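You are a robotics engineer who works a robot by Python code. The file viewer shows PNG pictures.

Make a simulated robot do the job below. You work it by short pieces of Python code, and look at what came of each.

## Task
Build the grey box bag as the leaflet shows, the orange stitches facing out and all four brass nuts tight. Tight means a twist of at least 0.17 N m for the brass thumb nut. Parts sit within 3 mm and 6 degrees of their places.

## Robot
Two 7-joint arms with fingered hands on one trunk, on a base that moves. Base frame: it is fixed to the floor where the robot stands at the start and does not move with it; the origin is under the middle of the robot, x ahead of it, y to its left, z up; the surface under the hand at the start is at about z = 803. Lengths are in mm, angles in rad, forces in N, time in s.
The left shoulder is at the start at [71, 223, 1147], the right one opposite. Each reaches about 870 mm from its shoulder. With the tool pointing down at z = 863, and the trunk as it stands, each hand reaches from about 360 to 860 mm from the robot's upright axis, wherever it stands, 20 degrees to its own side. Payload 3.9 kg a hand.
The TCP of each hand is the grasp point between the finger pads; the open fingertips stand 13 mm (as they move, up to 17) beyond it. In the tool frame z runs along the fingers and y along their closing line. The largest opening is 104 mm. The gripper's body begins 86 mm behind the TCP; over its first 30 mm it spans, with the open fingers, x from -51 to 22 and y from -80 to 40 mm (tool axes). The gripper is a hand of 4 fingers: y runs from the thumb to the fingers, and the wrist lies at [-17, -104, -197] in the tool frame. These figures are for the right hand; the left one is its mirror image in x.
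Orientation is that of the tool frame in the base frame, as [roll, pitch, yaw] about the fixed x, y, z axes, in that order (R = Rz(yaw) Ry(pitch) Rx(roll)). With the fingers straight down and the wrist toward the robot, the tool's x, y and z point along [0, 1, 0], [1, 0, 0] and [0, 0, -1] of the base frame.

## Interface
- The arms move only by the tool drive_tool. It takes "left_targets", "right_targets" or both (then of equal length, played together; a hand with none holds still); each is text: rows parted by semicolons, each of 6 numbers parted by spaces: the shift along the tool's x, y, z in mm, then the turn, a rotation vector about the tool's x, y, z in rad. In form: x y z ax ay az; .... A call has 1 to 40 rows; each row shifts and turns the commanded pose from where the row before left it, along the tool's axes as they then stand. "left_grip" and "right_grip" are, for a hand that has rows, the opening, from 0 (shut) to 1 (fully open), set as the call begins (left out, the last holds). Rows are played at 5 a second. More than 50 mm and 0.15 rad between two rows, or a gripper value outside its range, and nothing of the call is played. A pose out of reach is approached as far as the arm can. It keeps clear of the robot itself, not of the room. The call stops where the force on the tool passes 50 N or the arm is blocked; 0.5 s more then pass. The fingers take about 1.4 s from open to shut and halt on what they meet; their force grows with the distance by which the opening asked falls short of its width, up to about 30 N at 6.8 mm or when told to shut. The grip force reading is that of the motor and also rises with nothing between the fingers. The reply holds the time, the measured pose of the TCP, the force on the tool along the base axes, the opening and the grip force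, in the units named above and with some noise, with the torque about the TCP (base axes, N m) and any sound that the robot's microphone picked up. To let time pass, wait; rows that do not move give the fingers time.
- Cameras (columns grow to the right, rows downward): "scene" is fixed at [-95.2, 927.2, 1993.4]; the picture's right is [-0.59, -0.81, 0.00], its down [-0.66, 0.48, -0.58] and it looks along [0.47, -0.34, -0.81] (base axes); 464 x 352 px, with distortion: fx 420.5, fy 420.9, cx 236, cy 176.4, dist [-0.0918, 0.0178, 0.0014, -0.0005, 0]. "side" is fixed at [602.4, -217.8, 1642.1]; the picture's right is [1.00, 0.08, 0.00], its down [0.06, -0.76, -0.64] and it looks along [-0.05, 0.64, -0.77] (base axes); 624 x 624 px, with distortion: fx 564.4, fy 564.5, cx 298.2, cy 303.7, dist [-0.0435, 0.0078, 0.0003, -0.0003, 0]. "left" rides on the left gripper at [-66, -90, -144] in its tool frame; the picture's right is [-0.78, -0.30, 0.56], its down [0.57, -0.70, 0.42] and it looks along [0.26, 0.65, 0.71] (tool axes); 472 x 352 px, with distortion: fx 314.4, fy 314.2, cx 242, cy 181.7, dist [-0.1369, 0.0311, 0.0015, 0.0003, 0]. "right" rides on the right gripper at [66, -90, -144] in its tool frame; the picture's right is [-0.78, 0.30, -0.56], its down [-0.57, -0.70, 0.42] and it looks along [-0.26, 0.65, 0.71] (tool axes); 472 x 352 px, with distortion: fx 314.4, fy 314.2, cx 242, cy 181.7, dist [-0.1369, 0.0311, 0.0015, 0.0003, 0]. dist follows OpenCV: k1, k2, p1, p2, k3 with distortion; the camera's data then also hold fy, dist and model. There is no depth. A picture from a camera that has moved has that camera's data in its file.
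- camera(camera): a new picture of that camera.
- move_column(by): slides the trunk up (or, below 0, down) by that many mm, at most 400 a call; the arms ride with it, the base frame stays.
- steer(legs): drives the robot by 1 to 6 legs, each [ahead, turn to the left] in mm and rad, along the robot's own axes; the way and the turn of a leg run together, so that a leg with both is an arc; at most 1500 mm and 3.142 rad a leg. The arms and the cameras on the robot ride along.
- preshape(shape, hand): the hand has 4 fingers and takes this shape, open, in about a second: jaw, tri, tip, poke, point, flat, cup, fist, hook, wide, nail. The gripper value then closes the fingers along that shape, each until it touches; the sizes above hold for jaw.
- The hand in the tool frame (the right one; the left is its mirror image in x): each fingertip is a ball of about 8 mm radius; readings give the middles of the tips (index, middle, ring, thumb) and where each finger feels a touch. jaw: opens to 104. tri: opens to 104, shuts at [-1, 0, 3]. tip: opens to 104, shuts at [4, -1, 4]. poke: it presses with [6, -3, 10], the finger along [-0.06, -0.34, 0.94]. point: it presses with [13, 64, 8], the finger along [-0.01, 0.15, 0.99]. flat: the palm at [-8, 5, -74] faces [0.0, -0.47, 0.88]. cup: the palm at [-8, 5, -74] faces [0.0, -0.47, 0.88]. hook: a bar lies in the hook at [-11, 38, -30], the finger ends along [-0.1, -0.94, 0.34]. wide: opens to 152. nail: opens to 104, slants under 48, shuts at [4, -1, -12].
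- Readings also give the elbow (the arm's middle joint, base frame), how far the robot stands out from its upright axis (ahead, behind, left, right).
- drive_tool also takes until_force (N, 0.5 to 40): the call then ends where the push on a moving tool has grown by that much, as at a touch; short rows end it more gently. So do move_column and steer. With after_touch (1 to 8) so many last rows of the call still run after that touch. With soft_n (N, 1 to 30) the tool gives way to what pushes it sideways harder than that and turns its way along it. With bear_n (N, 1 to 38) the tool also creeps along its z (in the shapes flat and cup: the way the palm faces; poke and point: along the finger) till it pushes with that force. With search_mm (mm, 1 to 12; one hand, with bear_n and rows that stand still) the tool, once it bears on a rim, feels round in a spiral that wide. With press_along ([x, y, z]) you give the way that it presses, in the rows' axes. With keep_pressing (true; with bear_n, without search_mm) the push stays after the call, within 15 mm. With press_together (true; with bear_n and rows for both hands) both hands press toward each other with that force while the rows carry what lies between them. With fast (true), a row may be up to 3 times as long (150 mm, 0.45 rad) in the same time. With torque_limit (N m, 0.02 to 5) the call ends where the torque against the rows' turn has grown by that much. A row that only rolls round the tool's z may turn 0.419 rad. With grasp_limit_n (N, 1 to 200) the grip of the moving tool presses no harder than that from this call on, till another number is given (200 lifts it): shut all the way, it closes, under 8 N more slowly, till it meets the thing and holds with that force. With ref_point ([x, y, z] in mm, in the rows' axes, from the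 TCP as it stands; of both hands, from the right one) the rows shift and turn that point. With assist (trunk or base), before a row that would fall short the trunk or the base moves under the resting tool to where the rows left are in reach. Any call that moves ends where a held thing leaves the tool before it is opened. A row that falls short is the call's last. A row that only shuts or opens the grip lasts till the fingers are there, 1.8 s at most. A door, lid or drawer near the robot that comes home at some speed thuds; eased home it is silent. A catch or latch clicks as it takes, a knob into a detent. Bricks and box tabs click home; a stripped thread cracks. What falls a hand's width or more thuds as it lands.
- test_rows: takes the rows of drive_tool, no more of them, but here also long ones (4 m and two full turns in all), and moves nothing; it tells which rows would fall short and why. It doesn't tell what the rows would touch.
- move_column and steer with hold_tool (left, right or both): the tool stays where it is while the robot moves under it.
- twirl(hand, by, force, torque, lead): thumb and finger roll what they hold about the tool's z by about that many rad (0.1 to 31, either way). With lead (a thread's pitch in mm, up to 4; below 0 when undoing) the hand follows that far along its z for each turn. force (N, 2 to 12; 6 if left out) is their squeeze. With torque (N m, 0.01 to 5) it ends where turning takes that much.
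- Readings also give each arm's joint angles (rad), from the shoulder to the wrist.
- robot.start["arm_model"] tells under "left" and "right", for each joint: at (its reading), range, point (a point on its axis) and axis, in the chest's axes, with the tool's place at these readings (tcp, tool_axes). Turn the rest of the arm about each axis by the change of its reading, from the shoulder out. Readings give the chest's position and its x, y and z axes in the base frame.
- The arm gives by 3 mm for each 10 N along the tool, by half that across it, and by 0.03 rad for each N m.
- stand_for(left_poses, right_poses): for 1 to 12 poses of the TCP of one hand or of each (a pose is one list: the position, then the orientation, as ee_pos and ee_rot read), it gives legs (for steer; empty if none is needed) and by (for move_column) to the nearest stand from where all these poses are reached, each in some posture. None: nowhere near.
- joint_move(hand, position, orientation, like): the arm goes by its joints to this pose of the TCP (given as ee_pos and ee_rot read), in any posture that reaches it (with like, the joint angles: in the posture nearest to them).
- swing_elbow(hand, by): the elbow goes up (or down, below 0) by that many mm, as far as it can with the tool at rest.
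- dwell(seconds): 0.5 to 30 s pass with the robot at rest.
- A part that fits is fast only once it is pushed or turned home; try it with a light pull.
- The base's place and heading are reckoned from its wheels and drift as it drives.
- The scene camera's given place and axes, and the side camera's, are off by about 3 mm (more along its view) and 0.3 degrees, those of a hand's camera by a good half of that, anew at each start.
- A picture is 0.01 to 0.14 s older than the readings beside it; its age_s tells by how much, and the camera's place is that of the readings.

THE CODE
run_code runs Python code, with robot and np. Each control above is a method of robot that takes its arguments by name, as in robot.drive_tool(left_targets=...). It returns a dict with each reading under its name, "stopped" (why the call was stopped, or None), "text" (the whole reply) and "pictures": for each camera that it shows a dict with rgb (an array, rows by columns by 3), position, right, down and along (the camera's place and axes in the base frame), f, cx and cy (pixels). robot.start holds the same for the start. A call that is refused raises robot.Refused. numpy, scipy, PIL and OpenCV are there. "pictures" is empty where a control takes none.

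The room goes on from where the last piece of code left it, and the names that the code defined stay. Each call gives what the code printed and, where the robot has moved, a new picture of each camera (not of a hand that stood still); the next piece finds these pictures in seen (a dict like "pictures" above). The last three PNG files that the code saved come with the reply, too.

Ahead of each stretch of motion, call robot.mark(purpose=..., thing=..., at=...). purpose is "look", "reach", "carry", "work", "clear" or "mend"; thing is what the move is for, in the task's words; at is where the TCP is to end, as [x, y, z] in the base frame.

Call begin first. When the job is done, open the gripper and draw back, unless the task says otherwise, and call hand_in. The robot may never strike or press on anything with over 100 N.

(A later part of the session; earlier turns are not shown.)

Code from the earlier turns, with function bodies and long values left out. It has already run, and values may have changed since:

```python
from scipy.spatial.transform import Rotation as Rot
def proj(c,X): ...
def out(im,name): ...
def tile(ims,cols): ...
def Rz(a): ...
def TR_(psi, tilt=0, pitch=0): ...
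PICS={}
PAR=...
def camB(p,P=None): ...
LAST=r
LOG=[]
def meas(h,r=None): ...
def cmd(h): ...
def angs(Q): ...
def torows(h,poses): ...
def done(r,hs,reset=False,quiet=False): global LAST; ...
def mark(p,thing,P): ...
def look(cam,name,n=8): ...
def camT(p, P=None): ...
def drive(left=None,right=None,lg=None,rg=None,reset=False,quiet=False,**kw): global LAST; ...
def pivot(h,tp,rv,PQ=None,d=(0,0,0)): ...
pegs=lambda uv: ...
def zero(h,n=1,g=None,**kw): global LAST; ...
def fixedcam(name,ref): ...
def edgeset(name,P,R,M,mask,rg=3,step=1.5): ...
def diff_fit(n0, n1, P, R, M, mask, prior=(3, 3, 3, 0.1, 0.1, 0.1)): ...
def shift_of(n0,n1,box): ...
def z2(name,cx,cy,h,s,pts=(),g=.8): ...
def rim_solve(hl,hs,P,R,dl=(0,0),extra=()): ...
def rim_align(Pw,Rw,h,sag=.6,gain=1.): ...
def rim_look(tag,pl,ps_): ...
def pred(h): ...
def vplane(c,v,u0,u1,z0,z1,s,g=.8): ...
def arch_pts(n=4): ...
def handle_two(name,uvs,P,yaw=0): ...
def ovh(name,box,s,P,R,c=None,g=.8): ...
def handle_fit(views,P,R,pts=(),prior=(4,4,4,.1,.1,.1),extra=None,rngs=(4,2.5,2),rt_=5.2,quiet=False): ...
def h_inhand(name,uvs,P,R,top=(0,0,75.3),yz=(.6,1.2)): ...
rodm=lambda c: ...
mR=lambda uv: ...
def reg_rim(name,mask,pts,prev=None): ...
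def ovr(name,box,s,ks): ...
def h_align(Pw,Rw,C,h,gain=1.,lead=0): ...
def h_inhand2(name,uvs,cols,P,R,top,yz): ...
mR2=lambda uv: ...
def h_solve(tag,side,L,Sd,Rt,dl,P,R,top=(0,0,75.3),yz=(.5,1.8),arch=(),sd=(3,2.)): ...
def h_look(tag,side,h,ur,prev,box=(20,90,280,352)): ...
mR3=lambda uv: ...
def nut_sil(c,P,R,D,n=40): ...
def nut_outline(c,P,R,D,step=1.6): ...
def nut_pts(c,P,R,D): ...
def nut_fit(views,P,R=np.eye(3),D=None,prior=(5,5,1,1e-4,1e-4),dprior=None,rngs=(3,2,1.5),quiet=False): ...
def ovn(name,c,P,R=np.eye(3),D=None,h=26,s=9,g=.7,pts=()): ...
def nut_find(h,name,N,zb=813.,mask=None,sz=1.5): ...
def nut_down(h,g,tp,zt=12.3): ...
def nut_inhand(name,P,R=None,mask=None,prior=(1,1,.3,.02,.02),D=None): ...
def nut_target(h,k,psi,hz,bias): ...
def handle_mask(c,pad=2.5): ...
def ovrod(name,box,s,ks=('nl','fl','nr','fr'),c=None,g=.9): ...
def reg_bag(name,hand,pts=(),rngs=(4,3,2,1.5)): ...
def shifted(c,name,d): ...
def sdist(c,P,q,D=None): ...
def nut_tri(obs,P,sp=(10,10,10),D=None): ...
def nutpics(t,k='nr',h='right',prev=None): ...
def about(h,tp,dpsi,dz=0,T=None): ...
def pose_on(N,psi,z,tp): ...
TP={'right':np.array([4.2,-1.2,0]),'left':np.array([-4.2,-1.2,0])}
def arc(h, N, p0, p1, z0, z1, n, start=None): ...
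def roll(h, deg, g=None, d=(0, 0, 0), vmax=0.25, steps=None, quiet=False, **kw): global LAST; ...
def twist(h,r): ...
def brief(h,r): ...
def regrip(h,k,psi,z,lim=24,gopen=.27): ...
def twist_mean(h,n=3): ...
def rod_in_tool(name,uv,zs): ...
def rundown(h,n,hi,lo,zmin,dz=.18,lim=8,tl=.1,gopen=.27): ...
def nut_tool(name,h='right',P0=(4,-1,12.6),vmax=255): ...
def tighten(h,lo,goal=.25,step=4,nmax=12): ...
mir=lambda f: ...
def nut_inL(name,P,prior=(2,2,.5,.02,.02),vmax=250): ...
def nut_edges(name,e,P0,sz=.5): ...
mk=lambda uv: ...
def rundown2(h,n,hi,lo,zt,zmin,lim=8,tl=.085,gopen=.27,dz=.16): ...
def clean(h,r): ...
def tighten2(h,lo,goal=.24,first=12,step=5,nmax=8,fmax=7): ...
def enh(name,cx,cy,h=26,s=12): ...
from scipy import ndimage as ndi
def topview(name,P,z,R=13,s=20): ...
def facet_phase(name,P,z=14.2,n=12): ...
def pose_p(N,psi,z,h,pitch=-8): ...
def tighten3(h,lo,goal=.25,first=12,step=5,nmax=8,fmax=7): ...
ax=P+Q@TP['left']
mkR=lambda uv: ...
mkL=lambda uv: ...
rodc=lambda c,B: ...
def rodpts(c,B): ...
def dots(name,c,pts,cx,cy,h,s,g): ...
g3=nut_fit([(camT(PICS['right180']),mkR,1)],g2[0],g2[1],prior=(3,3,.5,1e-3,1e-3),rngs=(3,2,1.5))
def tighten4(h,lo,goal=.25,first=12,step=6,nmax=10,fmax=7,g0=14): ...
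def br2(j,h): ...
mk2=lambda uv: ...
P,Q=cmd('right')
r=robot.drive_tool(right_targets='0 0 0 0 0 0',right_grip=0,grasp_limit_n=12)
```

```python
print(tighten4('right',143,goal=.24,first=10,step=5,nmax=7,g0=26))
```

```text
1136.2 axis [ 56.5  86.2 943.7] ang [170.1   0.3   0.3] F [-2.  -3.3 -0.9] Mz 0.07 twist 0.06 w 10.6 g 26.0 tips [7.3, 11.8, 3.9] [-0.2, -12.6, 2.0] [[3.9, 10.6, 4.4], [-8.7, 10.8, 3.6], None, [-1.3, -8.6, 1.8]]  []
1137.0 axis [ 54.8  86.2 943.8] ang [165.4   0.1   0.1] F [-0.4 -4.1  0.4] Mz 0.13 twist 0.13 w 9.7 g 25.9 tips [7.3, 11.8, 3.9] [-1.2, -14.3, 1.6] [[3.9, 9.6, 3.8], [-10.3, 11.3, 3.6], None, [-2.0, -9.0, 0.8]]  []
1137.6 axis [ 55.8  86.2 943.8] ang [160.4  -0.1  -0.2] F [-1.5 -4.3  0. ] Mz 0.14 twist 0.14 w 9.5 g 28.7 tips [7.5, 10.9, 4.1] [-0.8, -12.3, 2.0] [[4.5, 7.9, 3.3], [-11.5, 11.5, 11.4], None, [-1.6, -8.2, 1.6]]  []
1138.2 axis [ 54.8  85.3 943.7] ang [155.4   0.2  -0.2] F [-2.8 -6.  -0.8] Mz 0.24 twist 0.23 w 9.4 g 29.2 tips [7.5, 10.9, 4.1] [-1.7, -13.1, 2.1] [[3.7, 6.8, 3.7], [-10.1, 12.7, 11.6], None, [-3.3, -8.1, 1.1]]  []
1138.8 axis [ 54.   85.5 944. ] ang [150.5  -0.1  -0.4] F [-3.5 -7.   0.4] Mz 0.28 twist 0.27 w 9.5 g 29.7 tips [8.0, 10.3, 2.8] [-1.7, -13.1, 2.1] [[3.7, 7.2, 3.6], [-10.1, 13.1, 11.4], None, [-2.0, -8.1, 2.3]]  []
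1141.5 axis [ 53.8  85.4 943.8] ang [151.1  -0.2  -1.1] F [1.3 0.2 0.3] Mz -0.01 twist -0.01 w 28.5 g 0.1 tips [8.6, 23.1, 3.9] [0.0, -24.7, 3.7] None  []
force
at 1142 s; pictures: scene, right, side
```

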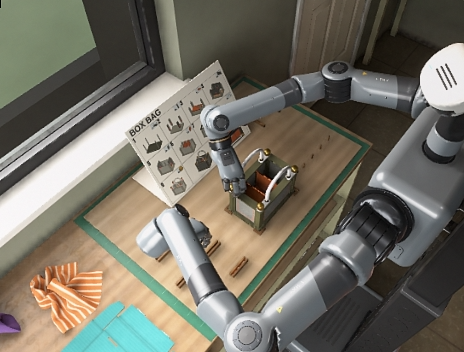

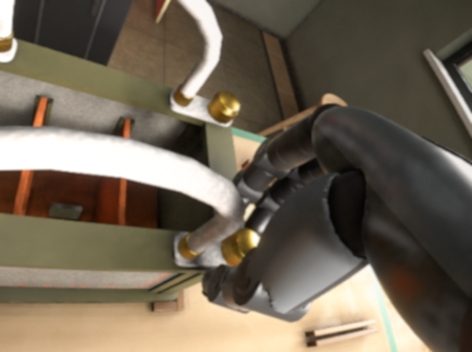

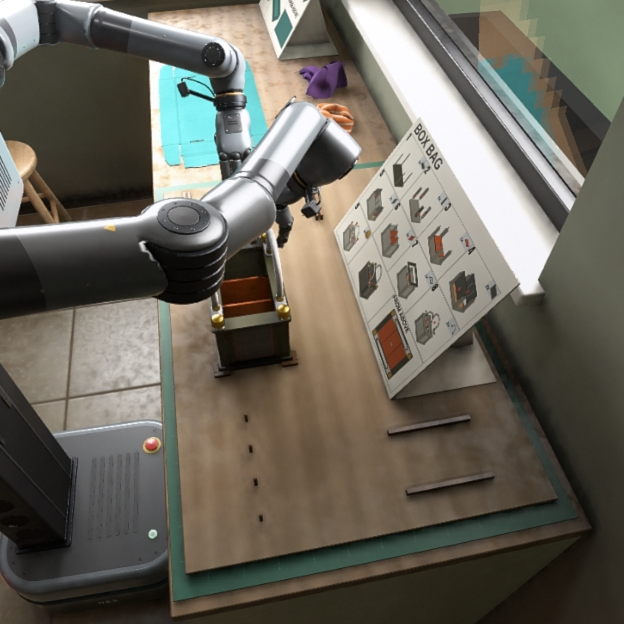

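```python
for c in ['right','left','side']: look(c,c+'193')
out(tile([z2('left190',137,85,18,14,[],1),z2('left192',137,85,18,14,[],1),z2('left193',137,85,18,14,[],1),z2('right192',235,243,30,8,[],1),z2('right193',235,243,30,8,[],1)],3),'a.png')
```

```text
at 1142 s; pictures: a.png
```

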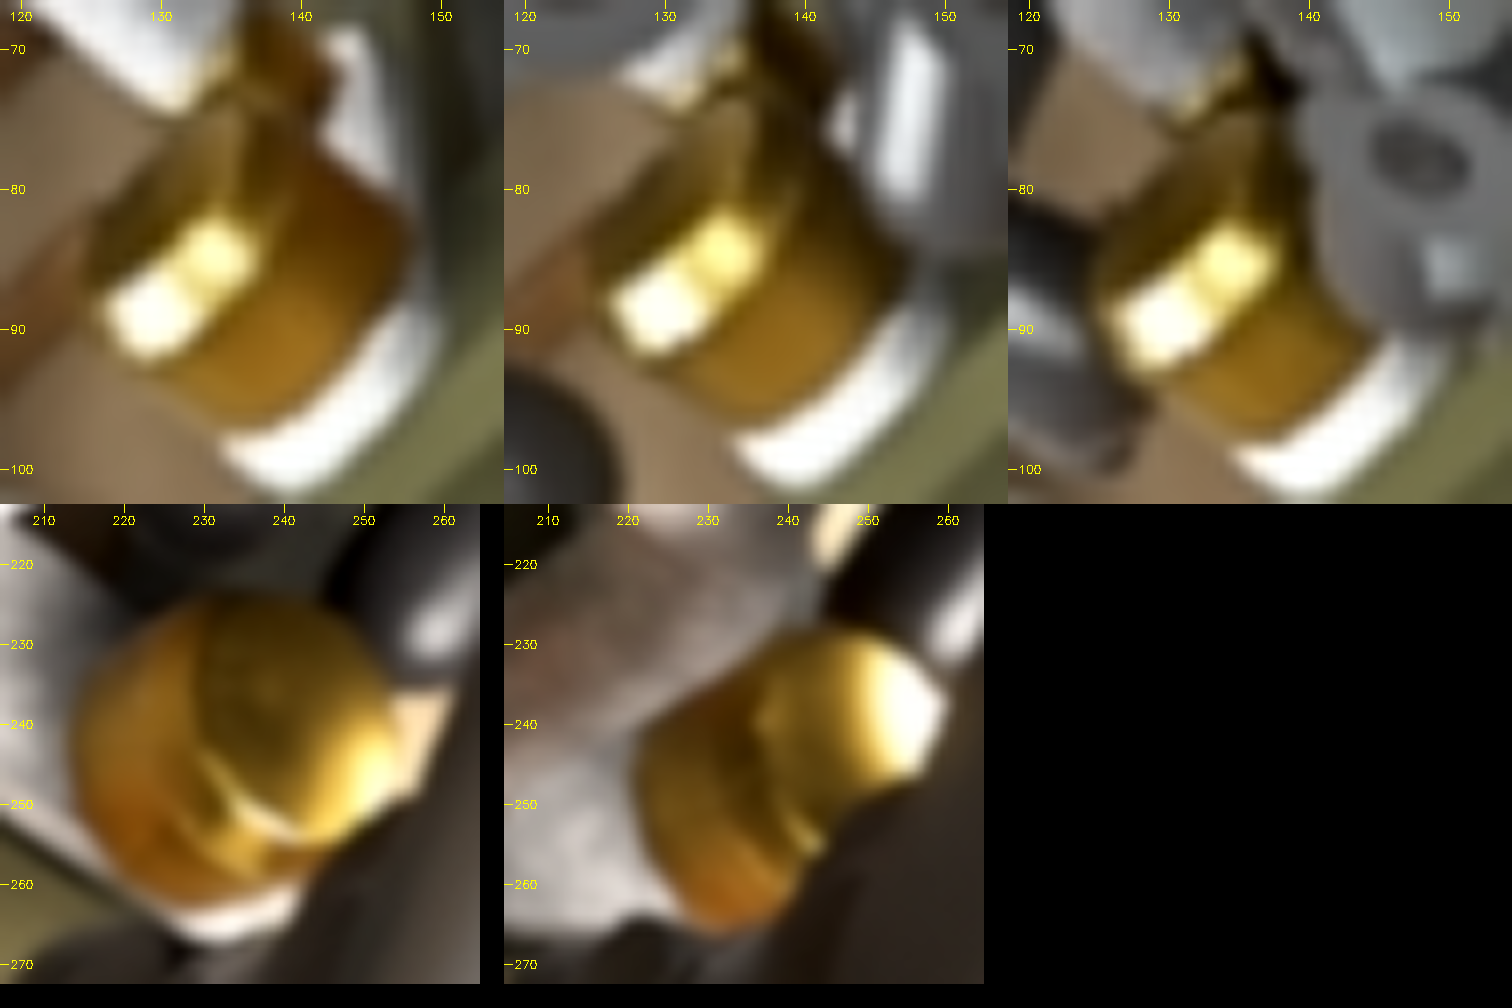

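```python
print(angs(cmd('right')[1]))
r=roll('right',-30.5,d=(0,0,-.3),vmax=.2)
look('right','right194')
cr=camT(PICS['right194']);P,Q=meas('right')
g8=nut_fit([(cr,mkR,1)],Q.T@(np.array([56.3,89,933.6])-P),g3[1],prior=(3,3,.3,1e-3,1e-3),rngs=(4,3,2,1.5));print(P+Q@g8[0],cmd('right')[0],P)
out(tile([ovn('right194',cr,g8[0],g8[1],h=40,s=7,g=1)],1),'a.png')
```

```text
[150.   0.  -0.]
1142.9 axis [ 55.2  88.9 943.9] ang [-179.3    0.     0.3] F [ 0.1 -0.3  0.6] Mz 0.01 twist 0.01 w 29.0 g 0.0 tips [8.6, 23.1, 3.9] [0.0, -24.7, 3.7] None  []
nut [-1.37  0.04 10.3 ] tilt [-0. -0.] D [10.45 10.    9.1  14.7 ] med [np.float64(0.22)] sd [0.26 0.54 0.3  0.06 0.06]
[ 56.21  89.06 933.6 ] [ 57.71  87.81 945.2 ] [ 56.22  87.69 943.9 ]
at 1143 s; pictures: scene, right, side, a.png
```

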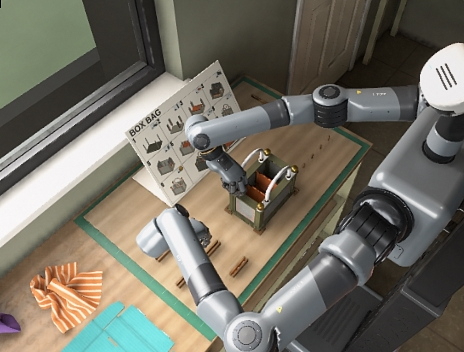

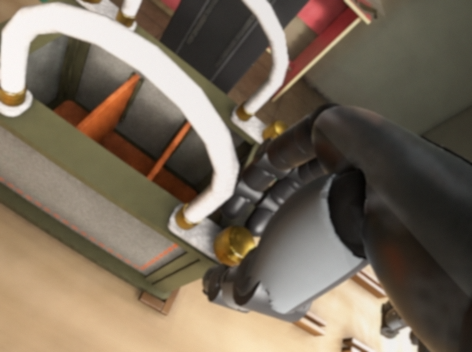

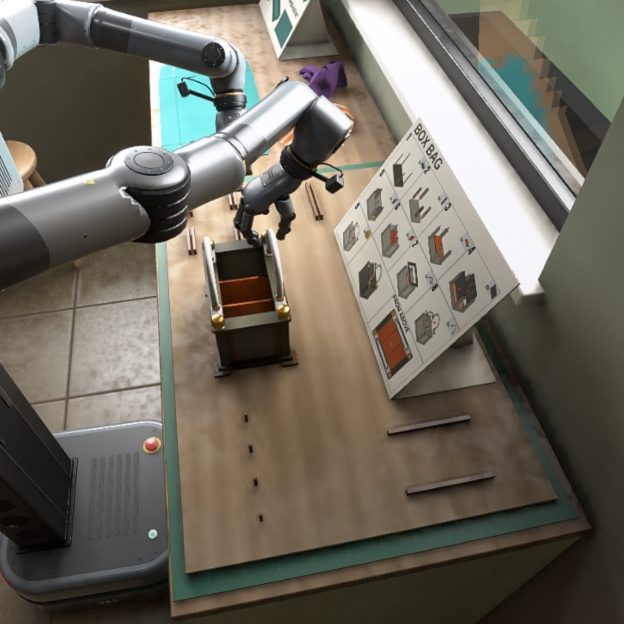

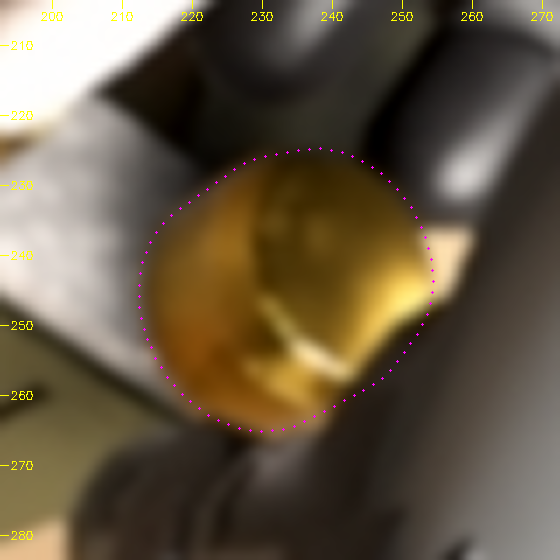

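```python
for nm in ['right192','right194']:
    c_=camB(PICS[nm]); 
    gg=nut_fit([(c_,mkR,1)],np.array([56.2,88.6,933.6]),np.eye(3),prior=(3,3,.01,1e-3,1e-3),rngs=(3,2,1.5),quiet=True)
    try: print(nm,gg[0],facet_phase(nm,gg[0]))
    except Exception as e: print(e)
P,Q=cmd('right')
r=drive(right=[(P+[0,-.3,.35],Q)],quiet=True);brief('right',r)
```

```text
right192 [ 56.08  87.49 933.6 ] (np.float64(2.0), np.float64(0.103), np.float64(9.25))
right194 [ 56.9   87.78 933.6 ] (np.float64(19.8), np.float64(0.24), np.float64(8.65))
1143.6 axis [ 55.6  88.7 944.4] ang [-179.5    0.     0.3] F [-0.3  0.1  0.2] Mz 0.01 twist 0.01 w 29.0 g 0.0 tips [8.6, 23.1, 3.9] [0.0, -24.7, 3.7] None  []
at 1144 s; pictures: scene, side
```

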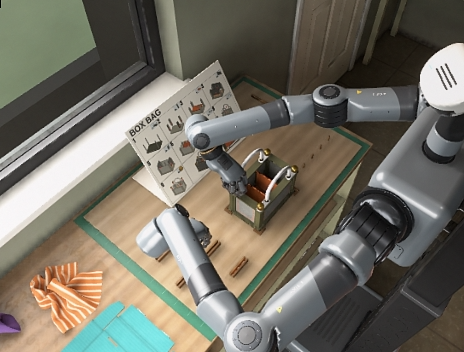

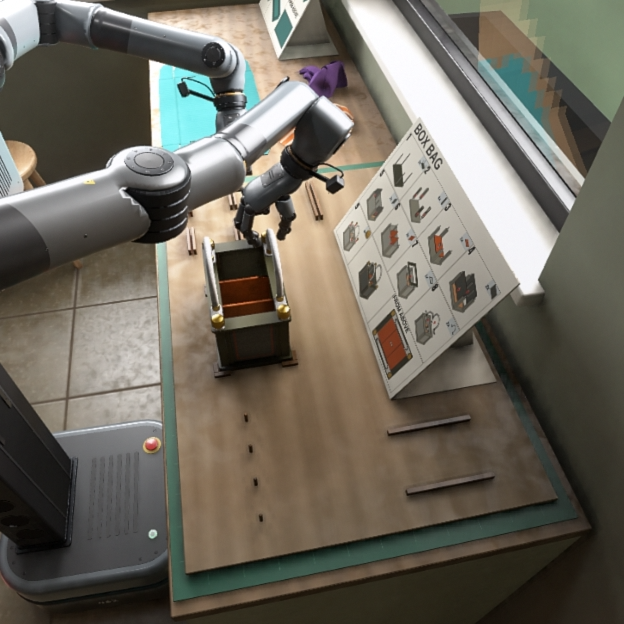

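```python
r=robot.drive_tool(right_targets='0 0 0 0 0 0',right_grip=0,grasp_limit_n=12);done(r,['right'],quiet=True);brief('right',r)
def tighten5(h,lo,goal=.24,first=12,step=5,nmax=7,fmax=8,g0=26,piv=(-1.2,4,0),up=.5):
    ax=lambda r:(lambda P,Q:P+Q@TP[h])(*meas(h,r));a0=ax(LAST);ts=[];res='more';lim=g0
    for i in range(nmax):
        s=first if i==0 else step
        psi=angs(cmd(h)[1])[0];psi=lo+((psi-lo+180)%360-180)
        if psi-s<lo or psi>lo+150:res='range';break
        T0=cmd(h);n=2 if s>8 else 1;dz=up if i==0 else (.3 if ax(LAST)[2]<944.2 else 0)
        r=drive(**{h:[pivot(h,piv,(0,0,-s*(j+1)/n),T0,d=(0,0,dz*(j+1)/n)) for j in range(n)]},quiet=True,grasp_limit_n=lim);brief(h,r);t=twist(h,r)
        if r['stopped']:res='stop';break
        if (ts and t<max(ts)-.09) or abs(ax(r)[2]-a0[2])>3 or np.linalg.norm((ax(r)-a0)[:2])>6 or r[h+'_width']<8:res='slip';break
        if np.linalg.norm(r[h+'_contact_force'])>fmax:res='force';break
        ts.append(t);lim=30
        if len(ts)>1 and (np.mean(ts[-2:])>=goal or t>goal+.05):res='tight';break
    r=robot.drive_tool(**{h+'_targets':'0 0 0 0 0 0',h+'_grip':.28});done(r,[h],quiet=True);brief(h,r);return res
if clean('right',r) and r['right_touch'][3] is not None and r['right_touch'][3][2]<3.6: print(tighten5('right',142))
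```

```text
1144.7 axis [ 55.7  88.  944.5] ang [-179.5    0.     0.3] F [-1.2 -0.6 -0.3] Mz -0.01 twist -0.01 w 12.6 g 8.2 tips [8.0, 14.4, 4.2] [0.6, -16.6, 2.8] [[4.2, 10.1, 3.9], [-8.6, 9.9, 4.0], None, [0.0, -9.2, 3.1]]  []
1145.6 axis [ 55.3  87.3 943.6] ang [168.5   0.2  -0.1] F [-1.2 -2.8 -0.1] Mz 0.11 twist 0.11 w 11.1 g 26.1 tips [7.2, 11.7, 4.2] [-0.4, -14.1, 1.9] [[4.6, 9.4, 4.2], [-10.1, 10.7, 3.2], None, [-2.7, -9.2, 2.4]]  []
1146.2 axis [ 55.   85.6 944.3] ang [163.7   0.1  -0.1] F [-1.4 -3.2 -2. ] Mz 0.13 twist 0.13 w 9.7 g 29.6 tips [7.8, 11.0, 4.3] [-1.9, -14.2, 1.2] [[4.6, 7.8, 4.3], [-10.2, 10.3, 4.3], None, [-3.0, -9.2, 1.0]]  []
1146.8 axis [ 54.9  84.5 943.4] ang [158.8  -0.1  -0.3] F [-1.3 -1.  -2.1] Mz 0.09 twist 0.09 w 9.7 g 29.7 tips [8.2, 10.6, 3.2] [-2.8, -13.0, 2.2] [[4.4, 7.9, 2.7], [-10.9, 12.6, 10.3], None, [-3.0, -8.5, 1.5]]  []
1147.4 axis [ 53.5  85.3 944.1] ang [154.3   0.   -0.2] F [-3.8 -7.3  0.4] Mz 0.29 twist 0.28 w 9.5 g 30.1 tips [8.5, 9.9, 3.0] [-1.5, -14.0, 1.5] [[3.5, 7.1, 3.4], [-11.2, 12.5, 10.7], None, [-3.3, -9.1, 0.2]]  []
1149.7 axis [ 53.8  86.1 943.7] ang [154.7   0.   -0.5] F [-0.4 -0.5  0.6] Mz 0.00 twist -0.00 w 29.1 g 0.0 tips [9.2, 21.7, 3.8] [0.1, -23.6, 2.4] None  []
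force
at 1150 s; pictures: scene, right, side
```

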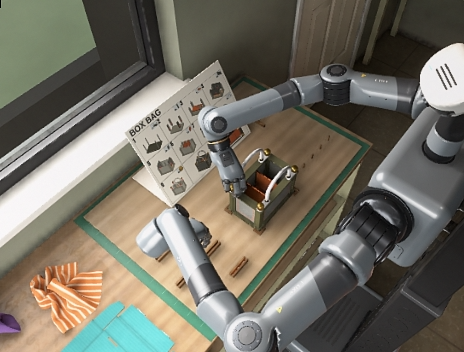

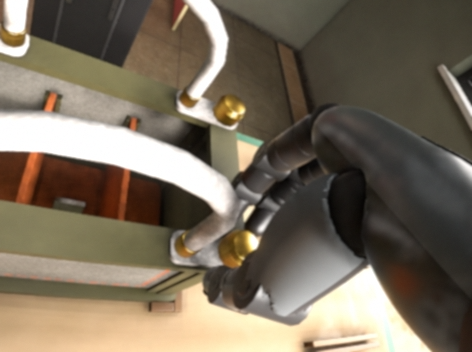

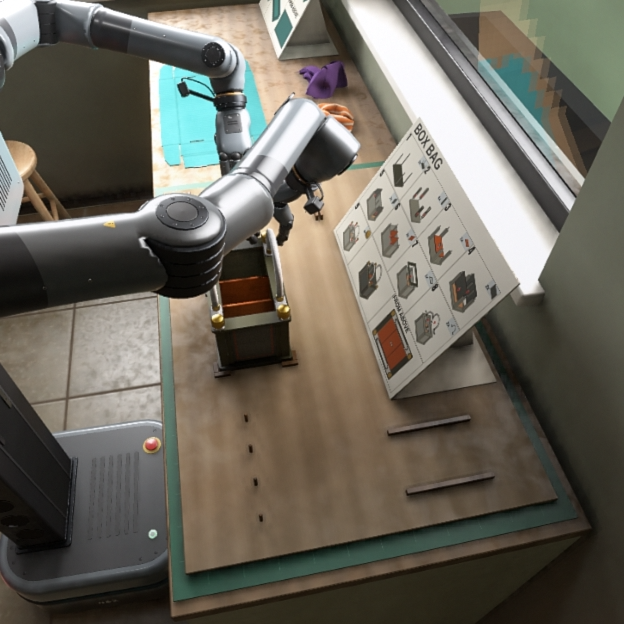

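```python
for j,q in enumerate(LOG):
    if q['time']>1110 and q['right_grasp_force']>7:
        P,Q=meas('right',q);t=q.get('right_touch');ft=np.array(q['right_fingertips'])
        if not t or any(t[k] is None for k in (0,1,3)): continue
        W=[P+Q@np.array(t[k]) for k in (0,1,3)];Fw=[P+Q@ft[k] for k in (0,1,3)]
        print(q['time'],'psi %.0f tw %.2f'%(angs(Q)[0],twist('right',q)),'F',(np.array(q['right_contact_force'])@Rz(PAR['G1'][2])).round(1),'mid tip',ft[1],'touch',t[1],'d %.1f'%np.linalg.norm(ft[1]-t[1]),'| world tip',Fw[1].round(1),'touch',W[1].round(1),'| idx',Fw[0].round(1),'th',Fw[2].round(1))
```

```text
1110.3 psi -167 tw -0.01 F [ 0.2 -0.5  0.7] mid tip [-11.2  14.4   3.9] touch [-7.5, 8.9, 4.2] d 6.6 | world tip [-69.1  93.9 939.5] touch [-62.9  91.6 939.2] | idx [-64.6  75.  939.3] th [-35.1  89.6 940.4]
1111.2 psi -179 tw 0.08 F [ 0.6 -0.9  1.5] mid tip [-11.1  13.4   3.8] touch [-6.8, 8.9, 4.0] d 6.2 | world tip [-66.4  96.7 939.5] touch [-61.8  92.5 939.4] | idx [-64.5  77.8 939.8] th [-36.6  88.  942. ]
1112.0 psi 175 tw 0.12 F [ 1.5 -2.1  1.1] mid tip [-11.1  13.4   3.8] touch [-7.8, 8.3, 6.9] d 6.8 | world tip [-65.7  96.6 939.6] touch [-60.9  92.9 936.5] | idx [-65.1  77.6 940.4] th [-38.3  85.  941.8]
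1112.6 psi 169 tw 0.19 F [ 0.  -3.2  1.8] mid tip [-11.1  13.4   3.8] touch [-8.3, 10.0, 11.2] d 8.6 | world tip [-64.5  98.2 939.7] touch [-61.7  94.8 932.3] | idx [-65.8  79.2 940.5] th [-38.4  83.8 941.9]
1113.2 psi 164 tw 0.31 F [ 1.5 -1.9  2.1] mid tip [-11.1  13.4   3.8] touch [-10.1, 10.4, 10.9] d 7.8 | world tip [-64.2 100.4 939.3] touch [-61.7  98.6 932.2] | idx [-66.4  80.7 940.4] th [-39.7  83.4 941.3]
1117.2 psi -169 tw -0.05 F [-0.7 -1.1  0. ] mid tip [-10.6  14.7   4.3] touch [-8.7, 10.3, 2.5] d 5.1 | world tip [-67.5  94.1 940. ] touch [-62.8  93.1 941.8] | idx [-62.1  75.5 940.9] th [-35.8  88.7 941. ]
1118.1 psi -179 tw 0.08 F [-1.5 -3.8 -0.7] mid tip [-10.6  14.7   4.3] touch [-10.7, 10.1, 2.8] d 4.8 | world tip [-64.6  95.5 940.6] touch [-60.   95.7 942.1] | idx [-61.5  76.9 941.1] th [-35.1  87.2 943.6]
1118.7 psi 176 tw 0.15 F [-0.7 -3.1  0.2] mid tip [-10.6  14.7   4.3] touch [-9.4, 9.8, 4.0] d 5.1 | world tip [-64.5  96.7 941.1] touch [-59.7  95.2 941.4] | idx [-62.3  77.9 941.5] th [-35.9  86.  944. ]
1119.3 psi 171 tw 0.17 F [-0.9 -4.4  0.1] mid tip [-10.6  14.7   4.3] touch [-9.5, 10.9, 3.8] d 4.0 | world tip [-63.8  97.9 941.2] touch [-60.2  96.2 941.7] | idx [-62.1  79.2 941.9] th [-37.1  83.8 943.6]
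1119.9 psi 166 tw 0.17 F [-1.2 -2.  -0.2] mid tip [-10.6  14.7   4.3] touch [-9.8, 11.8, 4.0] d 3.0 | world tip [-62.6  99.4 939.8] touch [-59.9  97.9 940.1] | idx [-62.5  80.6 940.5] th [-37.2  83.  942.2]
1120.4 psi 162 tw 0.20 F [-1.5 -3.   0. ] mid tip [-10.6  14.7   4.3] touch [-9.0, 11.5, 3.5] d 3.7 | world tip [-61.8 100.4 939.6] touch [-59.3  97.9 940.4] | idx [-63.3  81.7 940.3] th [-37.9  82.  942. ]
1121.0 psi 156 tw 0.18 F [-1.3 -3.7  1.3] mid tip [-10.7  14.8   3.6] touch [-8.5, 10.3, 4.7] d 5.1 | world tip [-61.2 101.6 940.1] touch [-57.9  97.8 939. ] | idx [-64.3  83.  940.1] th [-39.8  80.7 942.3]
1121.6 psi 152 tw 0.25 F [-2.  -3.4 -0.8] mid tip [-10.7  14.8   3.6] touch [-9.1, 11.1, 4.8] d 4.2 | world tip [-60.1 101.1 941.1] touch [-57.6  97.9 939.9] | idx [-64.8  82.8 941.1] th [-40.5  78.5 943.3]
1122.1 psi 147 tw 0.28 F [-1.9 -5.5  0.4] mid tip [-10.7  14.8   3.6] touch [-9.1, 11.3, 3.5] d 3.8 | world tip [-59.5 102.8 941.3] touch [-57.4  99.5 941.4] | idx [-64.   84.8 941.9] th [-42.   76.4 943. ]
1133.1 psi -180 tw 0.00 F [ 0.1  0.3 -0.2] mid tip [-11.4  16.9   4.3] touch [-7.2, 12.7, 1.8] d 6.4 | world tip [ 43.1  97.3 941.9] touch [ 47.3  93.1 944.4] | idx [ 42.9  77.9 941.3] th [ 74.6  86.6 943.5]
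1135.3 psi -180 tw 0.02 F [-1.  -0.1 -0.6] mid tip [-11.1  14.6   3.2] touch [-8.3, 9.0, 4.6] d 6.4 | world tip [ 43.4  96.9 941.1] touch [ 49.   94.1 939.7] | idx [ 44.8  78.3 938.7] th [ 74.2  86.5 941.4]
1136.2 psi 170 tw 0.06 F [-2.  -3.3 -0.9] mid tip [-11.1  14.6   3.2] touch [-8.7, 10.8, 3.6] d 4.5 | world tip [ 44.8  98.2 940.4] touch [ 48.2  95.2 940. ] | idx [ 44.4  79.6 939.8] th [ 69.7  82.8 941.8]
1137.0 psi 165 tw 0.13 F [-0.4 -4.1  0.4] mid tip [-11.1  14.6   3.2] touch [-10.3, 11.3, 3.6] d 3.4 | world tip [ 44.1  99.2 940.6] touch [ 47.1  97.6 940.2] | idx [ 42.2  80.7 939.9] th [ 69.6  82.4 942.2]
1137.6 psi 160 tw 0.14 F [-1.5 -4.3  0. ] mid tip [-11.1  14.6   3.2] touch [-11.5, 11.5, 11.4] d 8.8 | world tip [ 46.3 100.1 940.7] touch [ 49.3  99.5 932.5] | idx [ 43.5  81.4 939.7] th [ 68.2  81.4 941.8]
1138.2 psi 155 tw 0.23 F [-2.8 -6.  -0.8] mid tip [-11.1  14.6   3.2] touch [-10.1, 12.7, 11.6] d 8.7 | world tip [ 46.6 100.  940.5] touch [ 47.9  98.3 932.1] | idx [ 42.2  81.5 939.7] th [ 67.9  79.9 941.5]
1138.8 psi 151 tw 0.27 F [-3.5 -7.   0.4] mid tip [-10.8  15.5   4.1] touch [-10.1, 13.1, 11.4] d 7.7 | world tip [ 46.1 101.  940. ] touch [ 47.8  99.3 932.7] | idx [ 41.3  82.1 941.3] th [ 66.5  79.  941.8]
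1144.7 psi -179 tw -0.01 F [-1.2 -0.6 -0.3] mid tip [-11.   13.7   4.4] touch [-8.6, 9.9, 4.0] d 4.5 | world tip [ 42.9  97.7 940. ] touch [ 46.7  95.3 940.5] | idx [ 42.4  78.7 940.2] th [ 73.3  86.4 941.8]
1145.6 psi 169 tw 0.11 F [-1.2 -2.8 -0.1] mid tip [-11.1  15.    3.6] touch [-10.1, 10.7, 3.2] d 4.4 | world tip [ 43.5  99.7 940. ] touch [ 47.5  97.9 940.4] | idx [ 43.1  81.1 939.5] th [ 69.9  83.5 941.7]
1146.2 psi 164 tw 0.13 F [-1.4 -3.2 -2. ] mid tip [-11.1  15.    3.6] touch [-10.2, 10.3, 4.3] d 4.8 | world tip [ 44.4  99.1 940.7] touch [ 48.6  96.9 940. ] | idx [ 42.9  79.8 940. ] th [ 69.8  82.1 943.1]
1146.8 psi 159 tw 0.09 F [-1.3 -1.  -2.1] mid tip [-11.1  15.    3.6] touch [-10.9, 12.6, 10.3] d 7.1 | world tip [ 45.5  98.8 939.9] touch [ 47.6  97.8 933.2] | idx [ 42.6  79.2 940.3] th [ 68.6  80.9 941.1]
1147.4 psi 154 tw 0.28 F [-3.8 -7.3  0.4] mid tip [-11.1  15.    3.6] touch [-11.2, 12.5, 10.7] d 7.5 | world tip [ 45.2 100.3 940.6] touch [ 47.4  99.3 933.4] | idx [ 41.3  80.4 941.1] th [ 67.1  79.1 942.5]
at 1150 s; pictures: none, as the robot has not moved
```

```python
def pose_t(N,psi,z0,a=-4.5,b=-3,tp=np.array([-1.2,1,3.])):
    Q=TR_(psi)@Rot.from_rotvec(np.radians([a,b,0])).as_matrix();return np.array([N[0],N[1],z0-3])-Q@tp,Q
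print(cmd('right')[0],meas('right')[0],angs(cmd('right')[1]))
Nc=np.array([57.3,89.0])
for a,b in [(-4.5,-3),(-3.5,-4),(-3,-5)]:
  for p0 in [184,180,176,172]:
    ps=[pose_t(Nc,155+(p0-155)*f,946.5,a*f,b*f) for f in (.15,.4,.65,.88,1)]+[pose_t(Nc,p,946.5,a,b) for p in np.arange(p0-6,136,-6)]
    t=robot.test_rows(right_targets=torows('right',ps))['text'].split('\n')[0];print(a,b,p0,t[:150])
P,Q=pose_t(Nc,180,945.6);print(Q.round(3),[(P+Q@np.array(p)).round(1) for p in [(-11,14.5,4),(-10,11.5,11.2),(8,13.5,4.2),(0,-16,2.8),(-17,-104,-197)]])
```

```text
[ 56.74  85.82 946.65] [ 54.22  84.61 943.7 ] [153.5   0.   -0. ]
-4.5 -3 184 right hand would fall short: row 4, 5 (row 4: the arm is stretched; short by 1.0 mm and 0.052 rad; another posture of the arm reaches the last pose; w
-4.5 -3 180 every row is in reach
-4.5 -3 176 every row is in reach
-4.5 -3 172 every row is in reach
-3.5 -4 184 right hand would fall short: row 5 (row 5: the arm is stretched; short by 1.0 mm and 0.052 rad; another posture of the arm reaches the last pose; with
-3.5 -4 180 every row is in reach
-3.5 -4 176 every row is in reach
-3.5 -4 172 every row is in reach
-3 -5 184 every row is in reach
-3 -5 180 every row is in reach
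-3 -5 176 every row is in reach
-3 -5 172 every row is in reach
[[-0.   -1.   -0.08]
 [-1.   -0.    0.05]
 [-0.05  0.08 -1.  ]] [array([ 43.8,  98.8, 943.2]), array([ 46.2,  98.2, 935.7]), array([ 44.7,  79.8, 941.9]), array([ 74.3,  87.8, 941.4]), array([ 177.7,   94.5, 1134.3])]
at 1150 s; pictures: scene, side
```

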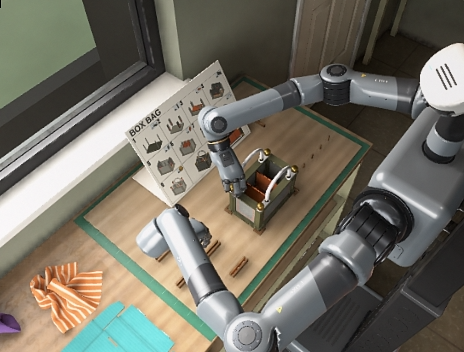

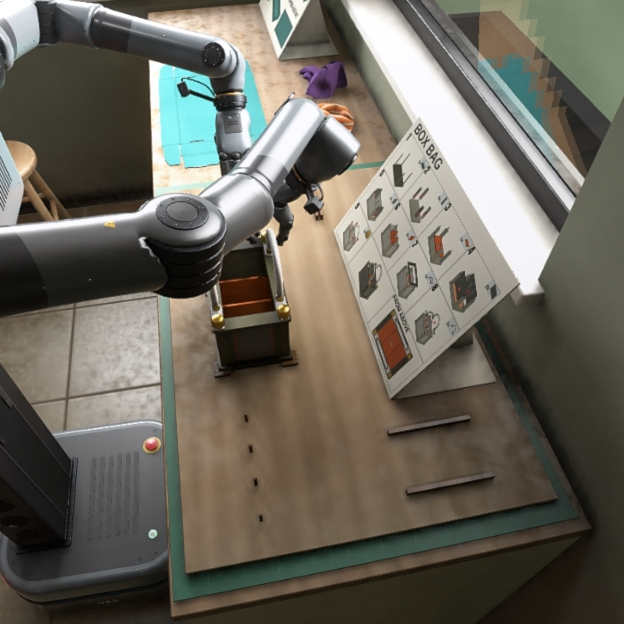

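```python
Nc=np.array([57.4,88.8]);a,b,p0=-3.5,-3.5,180.5
ps=[pose_t(np.array([56.3,87.2])*(1-f)+Nc*f,153.5+(p0-153.5)*f,947.0,a*f,b*f) for f in (.15,.42,.7,.9,1)]
print(robot.test_rows(right_targets=torows('right',ps))['text'].split('\n')[0])
r=drive(right=ps,quiet=True);brief('right',r);print([l for l in r['text'].split('\n') if 'reach' in l])
look('right','right195')
P,Q=meas('right');cr=camB(PICS['right195'])
g8=nut_fit([(cr,mkR,1)],np.array([56.3,88.8,933.6]),np.eye(3),prior=(3,3,.3,1e-3,1e-3),rngs=(4,3,2,1.5))
print('grasp centre',P+Q@np.array([-1.2,1,3]),'nut',g8[0]);print([(P+Q@np.array(p)).round(1) for p in [(-11,14.5,4),(-10,11.5,11.2),(8,13.5,4.2),(0,-16,2.8)]])
out(tile([ovn('right195',cr,g8[0],g8[1],h=40,s=7,g=1)],1),'a.png')
```

```text
every row is in reach
1151.2 axis [ 55.4  87.5 945.1] ang [-179.5   -3.7   -3.4] F [ 0.5 -0.5  0. ] Mz 0.02 twist 0.02 w 29.3 g 0.2 tips [9.2, 21.7, 3.8] [0.1, -23.6, 2.4] None  []
[]
nut [ 55.72  89.46 933.6 ] tilt [ 0. -0.] D [10.45 10.    9.1  14.7 ] med [np.float64(0.38)] sd [0.45 0.25 0.3  0.06 0.06]
grasp centre [ 55.17  87.69 942.15] nut [ 55.72  89.46 933.6 ]
[array([ 41.6,  97.4, 942.6]), array([ 44.2,  96.9, 935.2]), array([ 42.7,  78.5, 941.1]), array([ 72.2,  86.6, 941.3])]
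at 1151 s; pictures: scene, right, side, a.png
```

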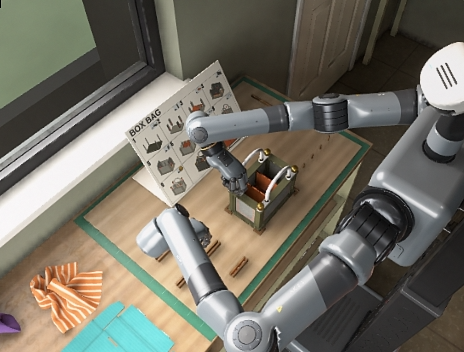

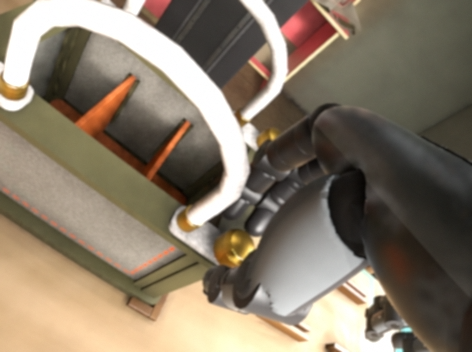

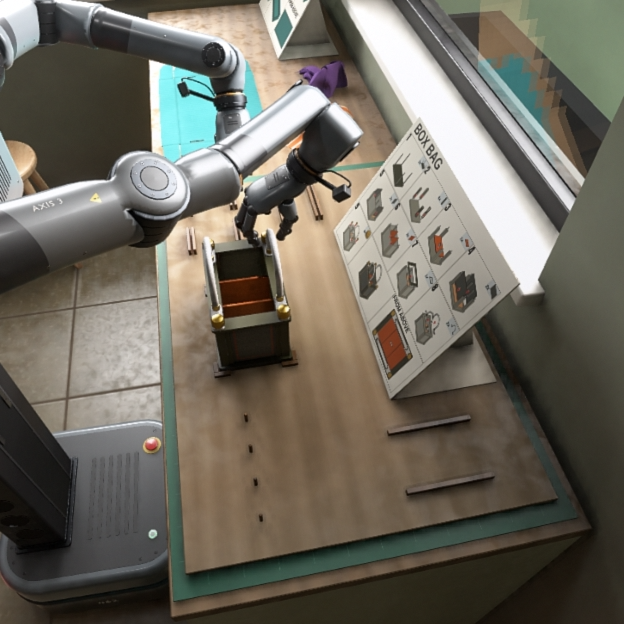

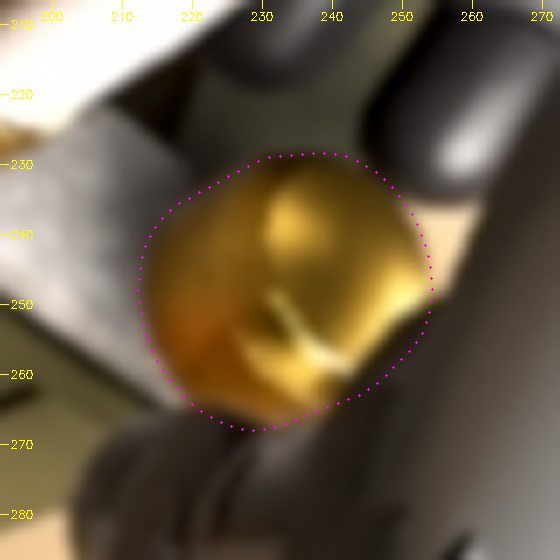

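```python
T=pivot('right',(-1.2,1,3),(0,0,-.7),d=(0,1.3,.55))
t=robot.test_rows(right_targets=torows('right',[T]))['text'].split('\n')[0];print(t)
if t.startswith('every'):
    r=drive(right=[T],quiet=True);brief('right',r)
    if r['right_ee_pos'][2]<946.7:
        r=robot.drive_tool(right_targets='0 0 0 0 0 0',right_grip=0,grasp_limit_n=12);done(r,['right'],quiet=True);brief('right',r)
        P,Q=meas('right');print([(P+Q@np.array(p)).round(1) for p in r['right_fingertips']])
```

```text
every row is in reach
1152.0 axis [ 55.3  89.3 945. ] ang [-179.9   -3.6   -3.1] F [ 0.7  0.6 -0.3] Mz 0.01 twist 0.01 w 29.3 g 0.1 tips [9.2, 21.7, 3.8] [0.1, -23.6, 2.4] None  []
1153.5 axis [ 56.1  87.4 945.5] ang [-179.9   -3.8   -3.2] F [-2.8 -0.3  0.1] Mz 0.05 twist 0.05 w 14.4 g 12.1 tips [7.6, 14.4, 4.6] [-0.3, -15.7, 1.6] [[3.6, 9.7, 4.5], [-8.1, 9.4, 2.0], None, [-1.0, -10.6, 2.8]]  []
[array([ 42.4,  78.9, 941.1]), array([ 42.5,  97.2, 942.9]), array([  67.2,  111.7, 1006. ]), array([ 72.6,  86.6, 942.9])]
at 1153 s; pictures: scene, right, side
```

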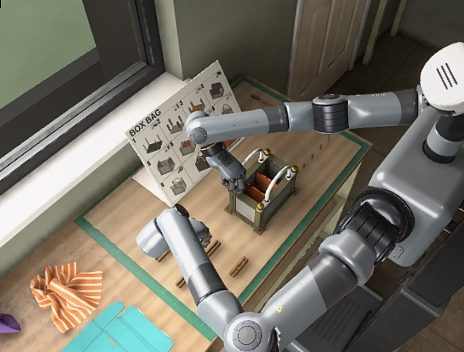

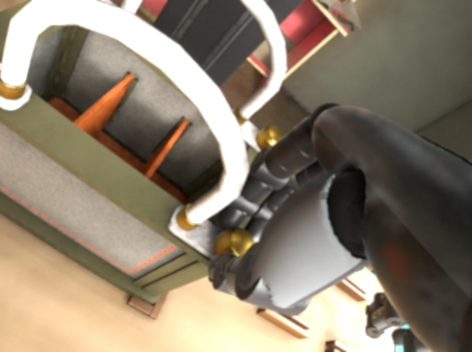

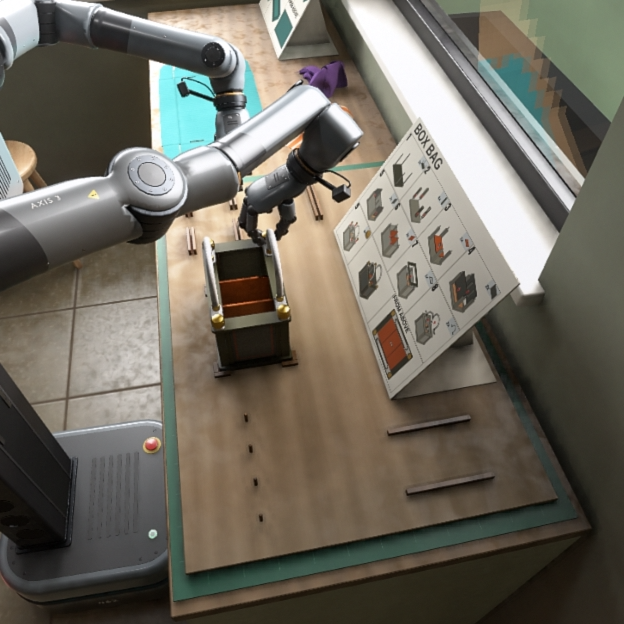

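```python
def tighten6(h,lo,goal=.235,first=12,step=4,nmax=8,fmax=9,g0=26,piv=(-1.2,5,3),d0=(-1.3,-.4,0)):
    ax=lambda r:(lambda P,Q:P+Q@TP[h])(*meas(h,r));a0=ax(LAST);ts=[];res='more';lim=g0
    for i in range(nmax):
        s=first if i==0 else step
        psi=angs(cmd(h)[1])[0];psi=lo+((psi-lo+180)%360-180)
        if psi-s<lo or psi>lo+150:res='range';break
        T0=cmd(h);n=2 if s>8 else 1;d=np.array(d0 if i==0 else (0,0,0))
        r=drive(**{h:[pivot(h,piv,(0,0,-s*(j+1)/n),T0,d=d*(j+1)/n) for j in range(n)]},quiet=True,grasp_limit_n=lim);brief(h,r);t=twist(h,r)
        if r['stopped']:res='stop';break
        if (ts and t<max(ts)-.09) or abs(ax(r)[2]-a0[2])>3 or np.linalg.norm((ax(r)-a0)[:2])>6 or r[h+'_width']<8:res='slip';break
        if np.linalg.norm(r[h+'_contact_force'])>fmax:res='force';break
        ts.append(t);lim=30
        if len(ts)>1 and (np.mean(ts[-2:])>=goal or t>goal+.06):res='tight';break
    r=robot.drive_tool(**{h+'_targets':'0 0 0 0 0 0',h+'_grip':.28});done(r,[h],quiet=True);brief(h,r);return res
print(tighten6('right',143))
```

```text
1154.4 axis [ 55.8  87.  945.3] ang [168.2  -3.3  -3.3] F [-3.4 -3.9 -2.8] Mz 0.11 twist 0.10 w 12.3 g 26.3 tips [8.2, 11.6, 3.0] [-1.3, -14.1, 2.0] [[4.3, 9.0, 3.5], [-10.4, 9.6, 1.8], None, [-2.9, -8.7, 2.5]]  []
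1154.9 axis [ 54.8  85.9 945.3] ang [164.2  -3.4  -3.1] F [-3.7 -2.  -2.2] Mz 0.11 twist 0.10 w 11.9 g 29.7 tips [8.1, 11.3, 3.5] [-1.3, -14.1, 2.0] [[3.9, 7.4, 3.1], [-10.2, 10.2, 2.6], None, [-2.1, -9.3, 1.0]]  []
1155.5 axis [ 54.4  85.6 945.5] ang [160.6  -3.3  -3.3] F [-3.2 -1.1 -3.4] Mz 0.14 twist 0.13 w 11.8 g 29.7 tips [8.0, 10.1, 3.0] [-1.3, -14.1, 2.0] [[4.2, 7.0, 3.2], [-9.7, 10.1, 2.5], None, [-1.9, -9.3, 1.1]]  []
1156.1 axis [ 54.5  84.3 945.4] ang [156.3  -3.3  -3.6] F [-3.8 -1.5 -4.1] Mz 0.16 twist 0.15 w 11.4 g 29.8 tips [8.0, 10.1, 3.0] [-1.3, -14.1, 2.0] [[4.3, 7.6, 3.5], [-10.6, 10.4, 3.1], None, [-1.7, -8.8, 1.5]]  []
1156.6 axis [ 54.5  84.1 945.2] ang [152.6  -3.2  -3.6] F [-3.3 -0.1 -5. ] Mz 0.21 twist 0.21 w 11.5 g 30.0 tips [8.0, 10.1, 3.0] [-2.1, -13.5, 2.7] [[4.1, 6.6, 3.5], [-10.4, 10.9, 2.6], None, [-2.4, -8.5, 1.2]]  []
1157.2 axis [ 53.5  85.  944.1] ang [148.7  -3.7  -3.5] F [-5.2 -1.1 -4. ] Mz 0.25 twist 0.24 w 11.5 g 29.9 tips [8.1, 9.2, 2.5] [-2.1, -13.5, 2.7] [[3.9, 6.5, 3.3], [-10.4, 11.2, 2.9], None, [-4.0, -8.8, 1.3]]  []
1157.9 axis [ 53.4  84.  945.7] ang [144.7  -3.7  -3.4] F [-4.7 -1.8 -3.5] Mz 0.29 twist 0.28 w 11.2 g 30.0 tips [6.9, 8.1, 2.7] [-0.2, -14.0, 1.8] [[3.1, 5.4, 2.3], [-10.2, 11.8, 3.7], None, [-1.2, -12.1, 4.6]]  []
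1160.2 axis [ 52.6  84.7 944.1] ang [145.3  -3.8  -3.2] F [ 0.3  0.6 -0.5] Mz -0.01 twist -0.01 w 29.1 g 0.1 tips [8.8, 22.7, 3.7] [0.3, -23.7, 3.5] None  []
tight
at 1160 s; pictures: scene, right, side
```

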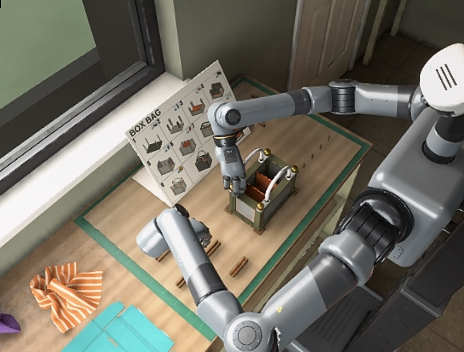

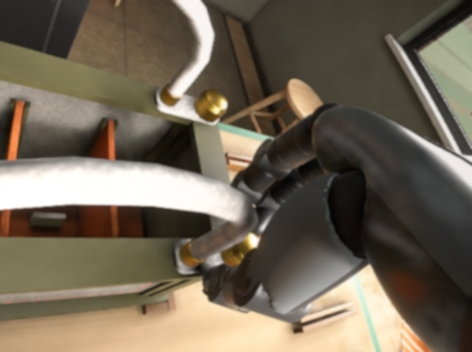

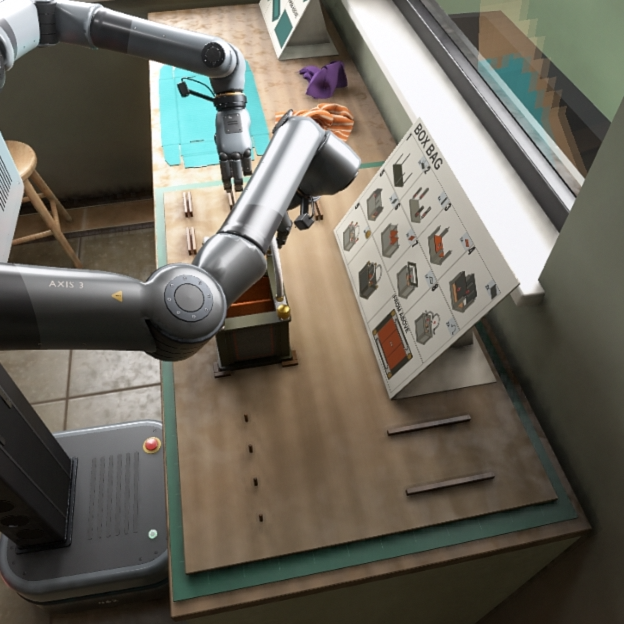

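```python
import matplotlib
matplotlib.use('Agg')
import matplotlib.pyplot as plt
def rim_profile(nm,N0):
    c=camB(PICS[nm]);g=nut_fit([(c,mkR,1)],np.array(N0),np.eye(3),prior=(3,3,.01,1e-3,1e-3),rngs=(4,3,2,1.5),quiet=True)[0]
    f=PICS[nm]['rgbf'].astype(float);ch=f[...,2]
    th=np.radians(np.arange(-140,60,2.));rs=np.arange(8.5,12.6,.05);R=[];Cn=[]
    for t in th:
        pts=g+np.outer(rs,[np.cos(t),np.sin(t),0]);uv=proj(c,pts);s=ndi.map_coordinates(ch,[uv[:,1],uv[:,0]],order=3)
        G=np.gradient(s);W=np.maximum(G-.5*G.max(),0);R.append((W*rs).sum()/max(W.sum(),1e-9));Cn.append(s[-1]-s[0])
    return np.degrees(th),np.array(R),np.array(Cn),g
fig,ax=plt.subplots(2,1,figsize=(11,10))
for k,(names,N0) in enumerate([(['right192','right194','right195'],[56,88.8,933.6]),(['right186','right188','right189'],[-51.5,88,933.6])]):
    for i,nm in enumerate(names):
        th,R,Cn,g=rim_profile(nm,N0);ok=(Cn>60)&(th>-125)&(th<15)
        t=np.radians(th[ok]);A=np.c_[np.ones_like(t),np.cos(t),np.sin(t)];x=np.linalg.lstsq(A,R[ok],rcond=None)[0];e=R[ok]-A@x
        ax[k].plot(th[ok],e+.0*i,'.-',label=nm)
    ax[k].legend();ax[k].grid();ax[k].set_ylim(-.6,.6)
fig.savefig('a.png',dpi=90)
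```

```text
Traceback (most recent call last):
  File "code350", line 1, in <module>
    import matplotlib
ModuleNotFoundError: No module named 'matplotlib'
at 1160 s; pictures: none, as the robot has not moved
```

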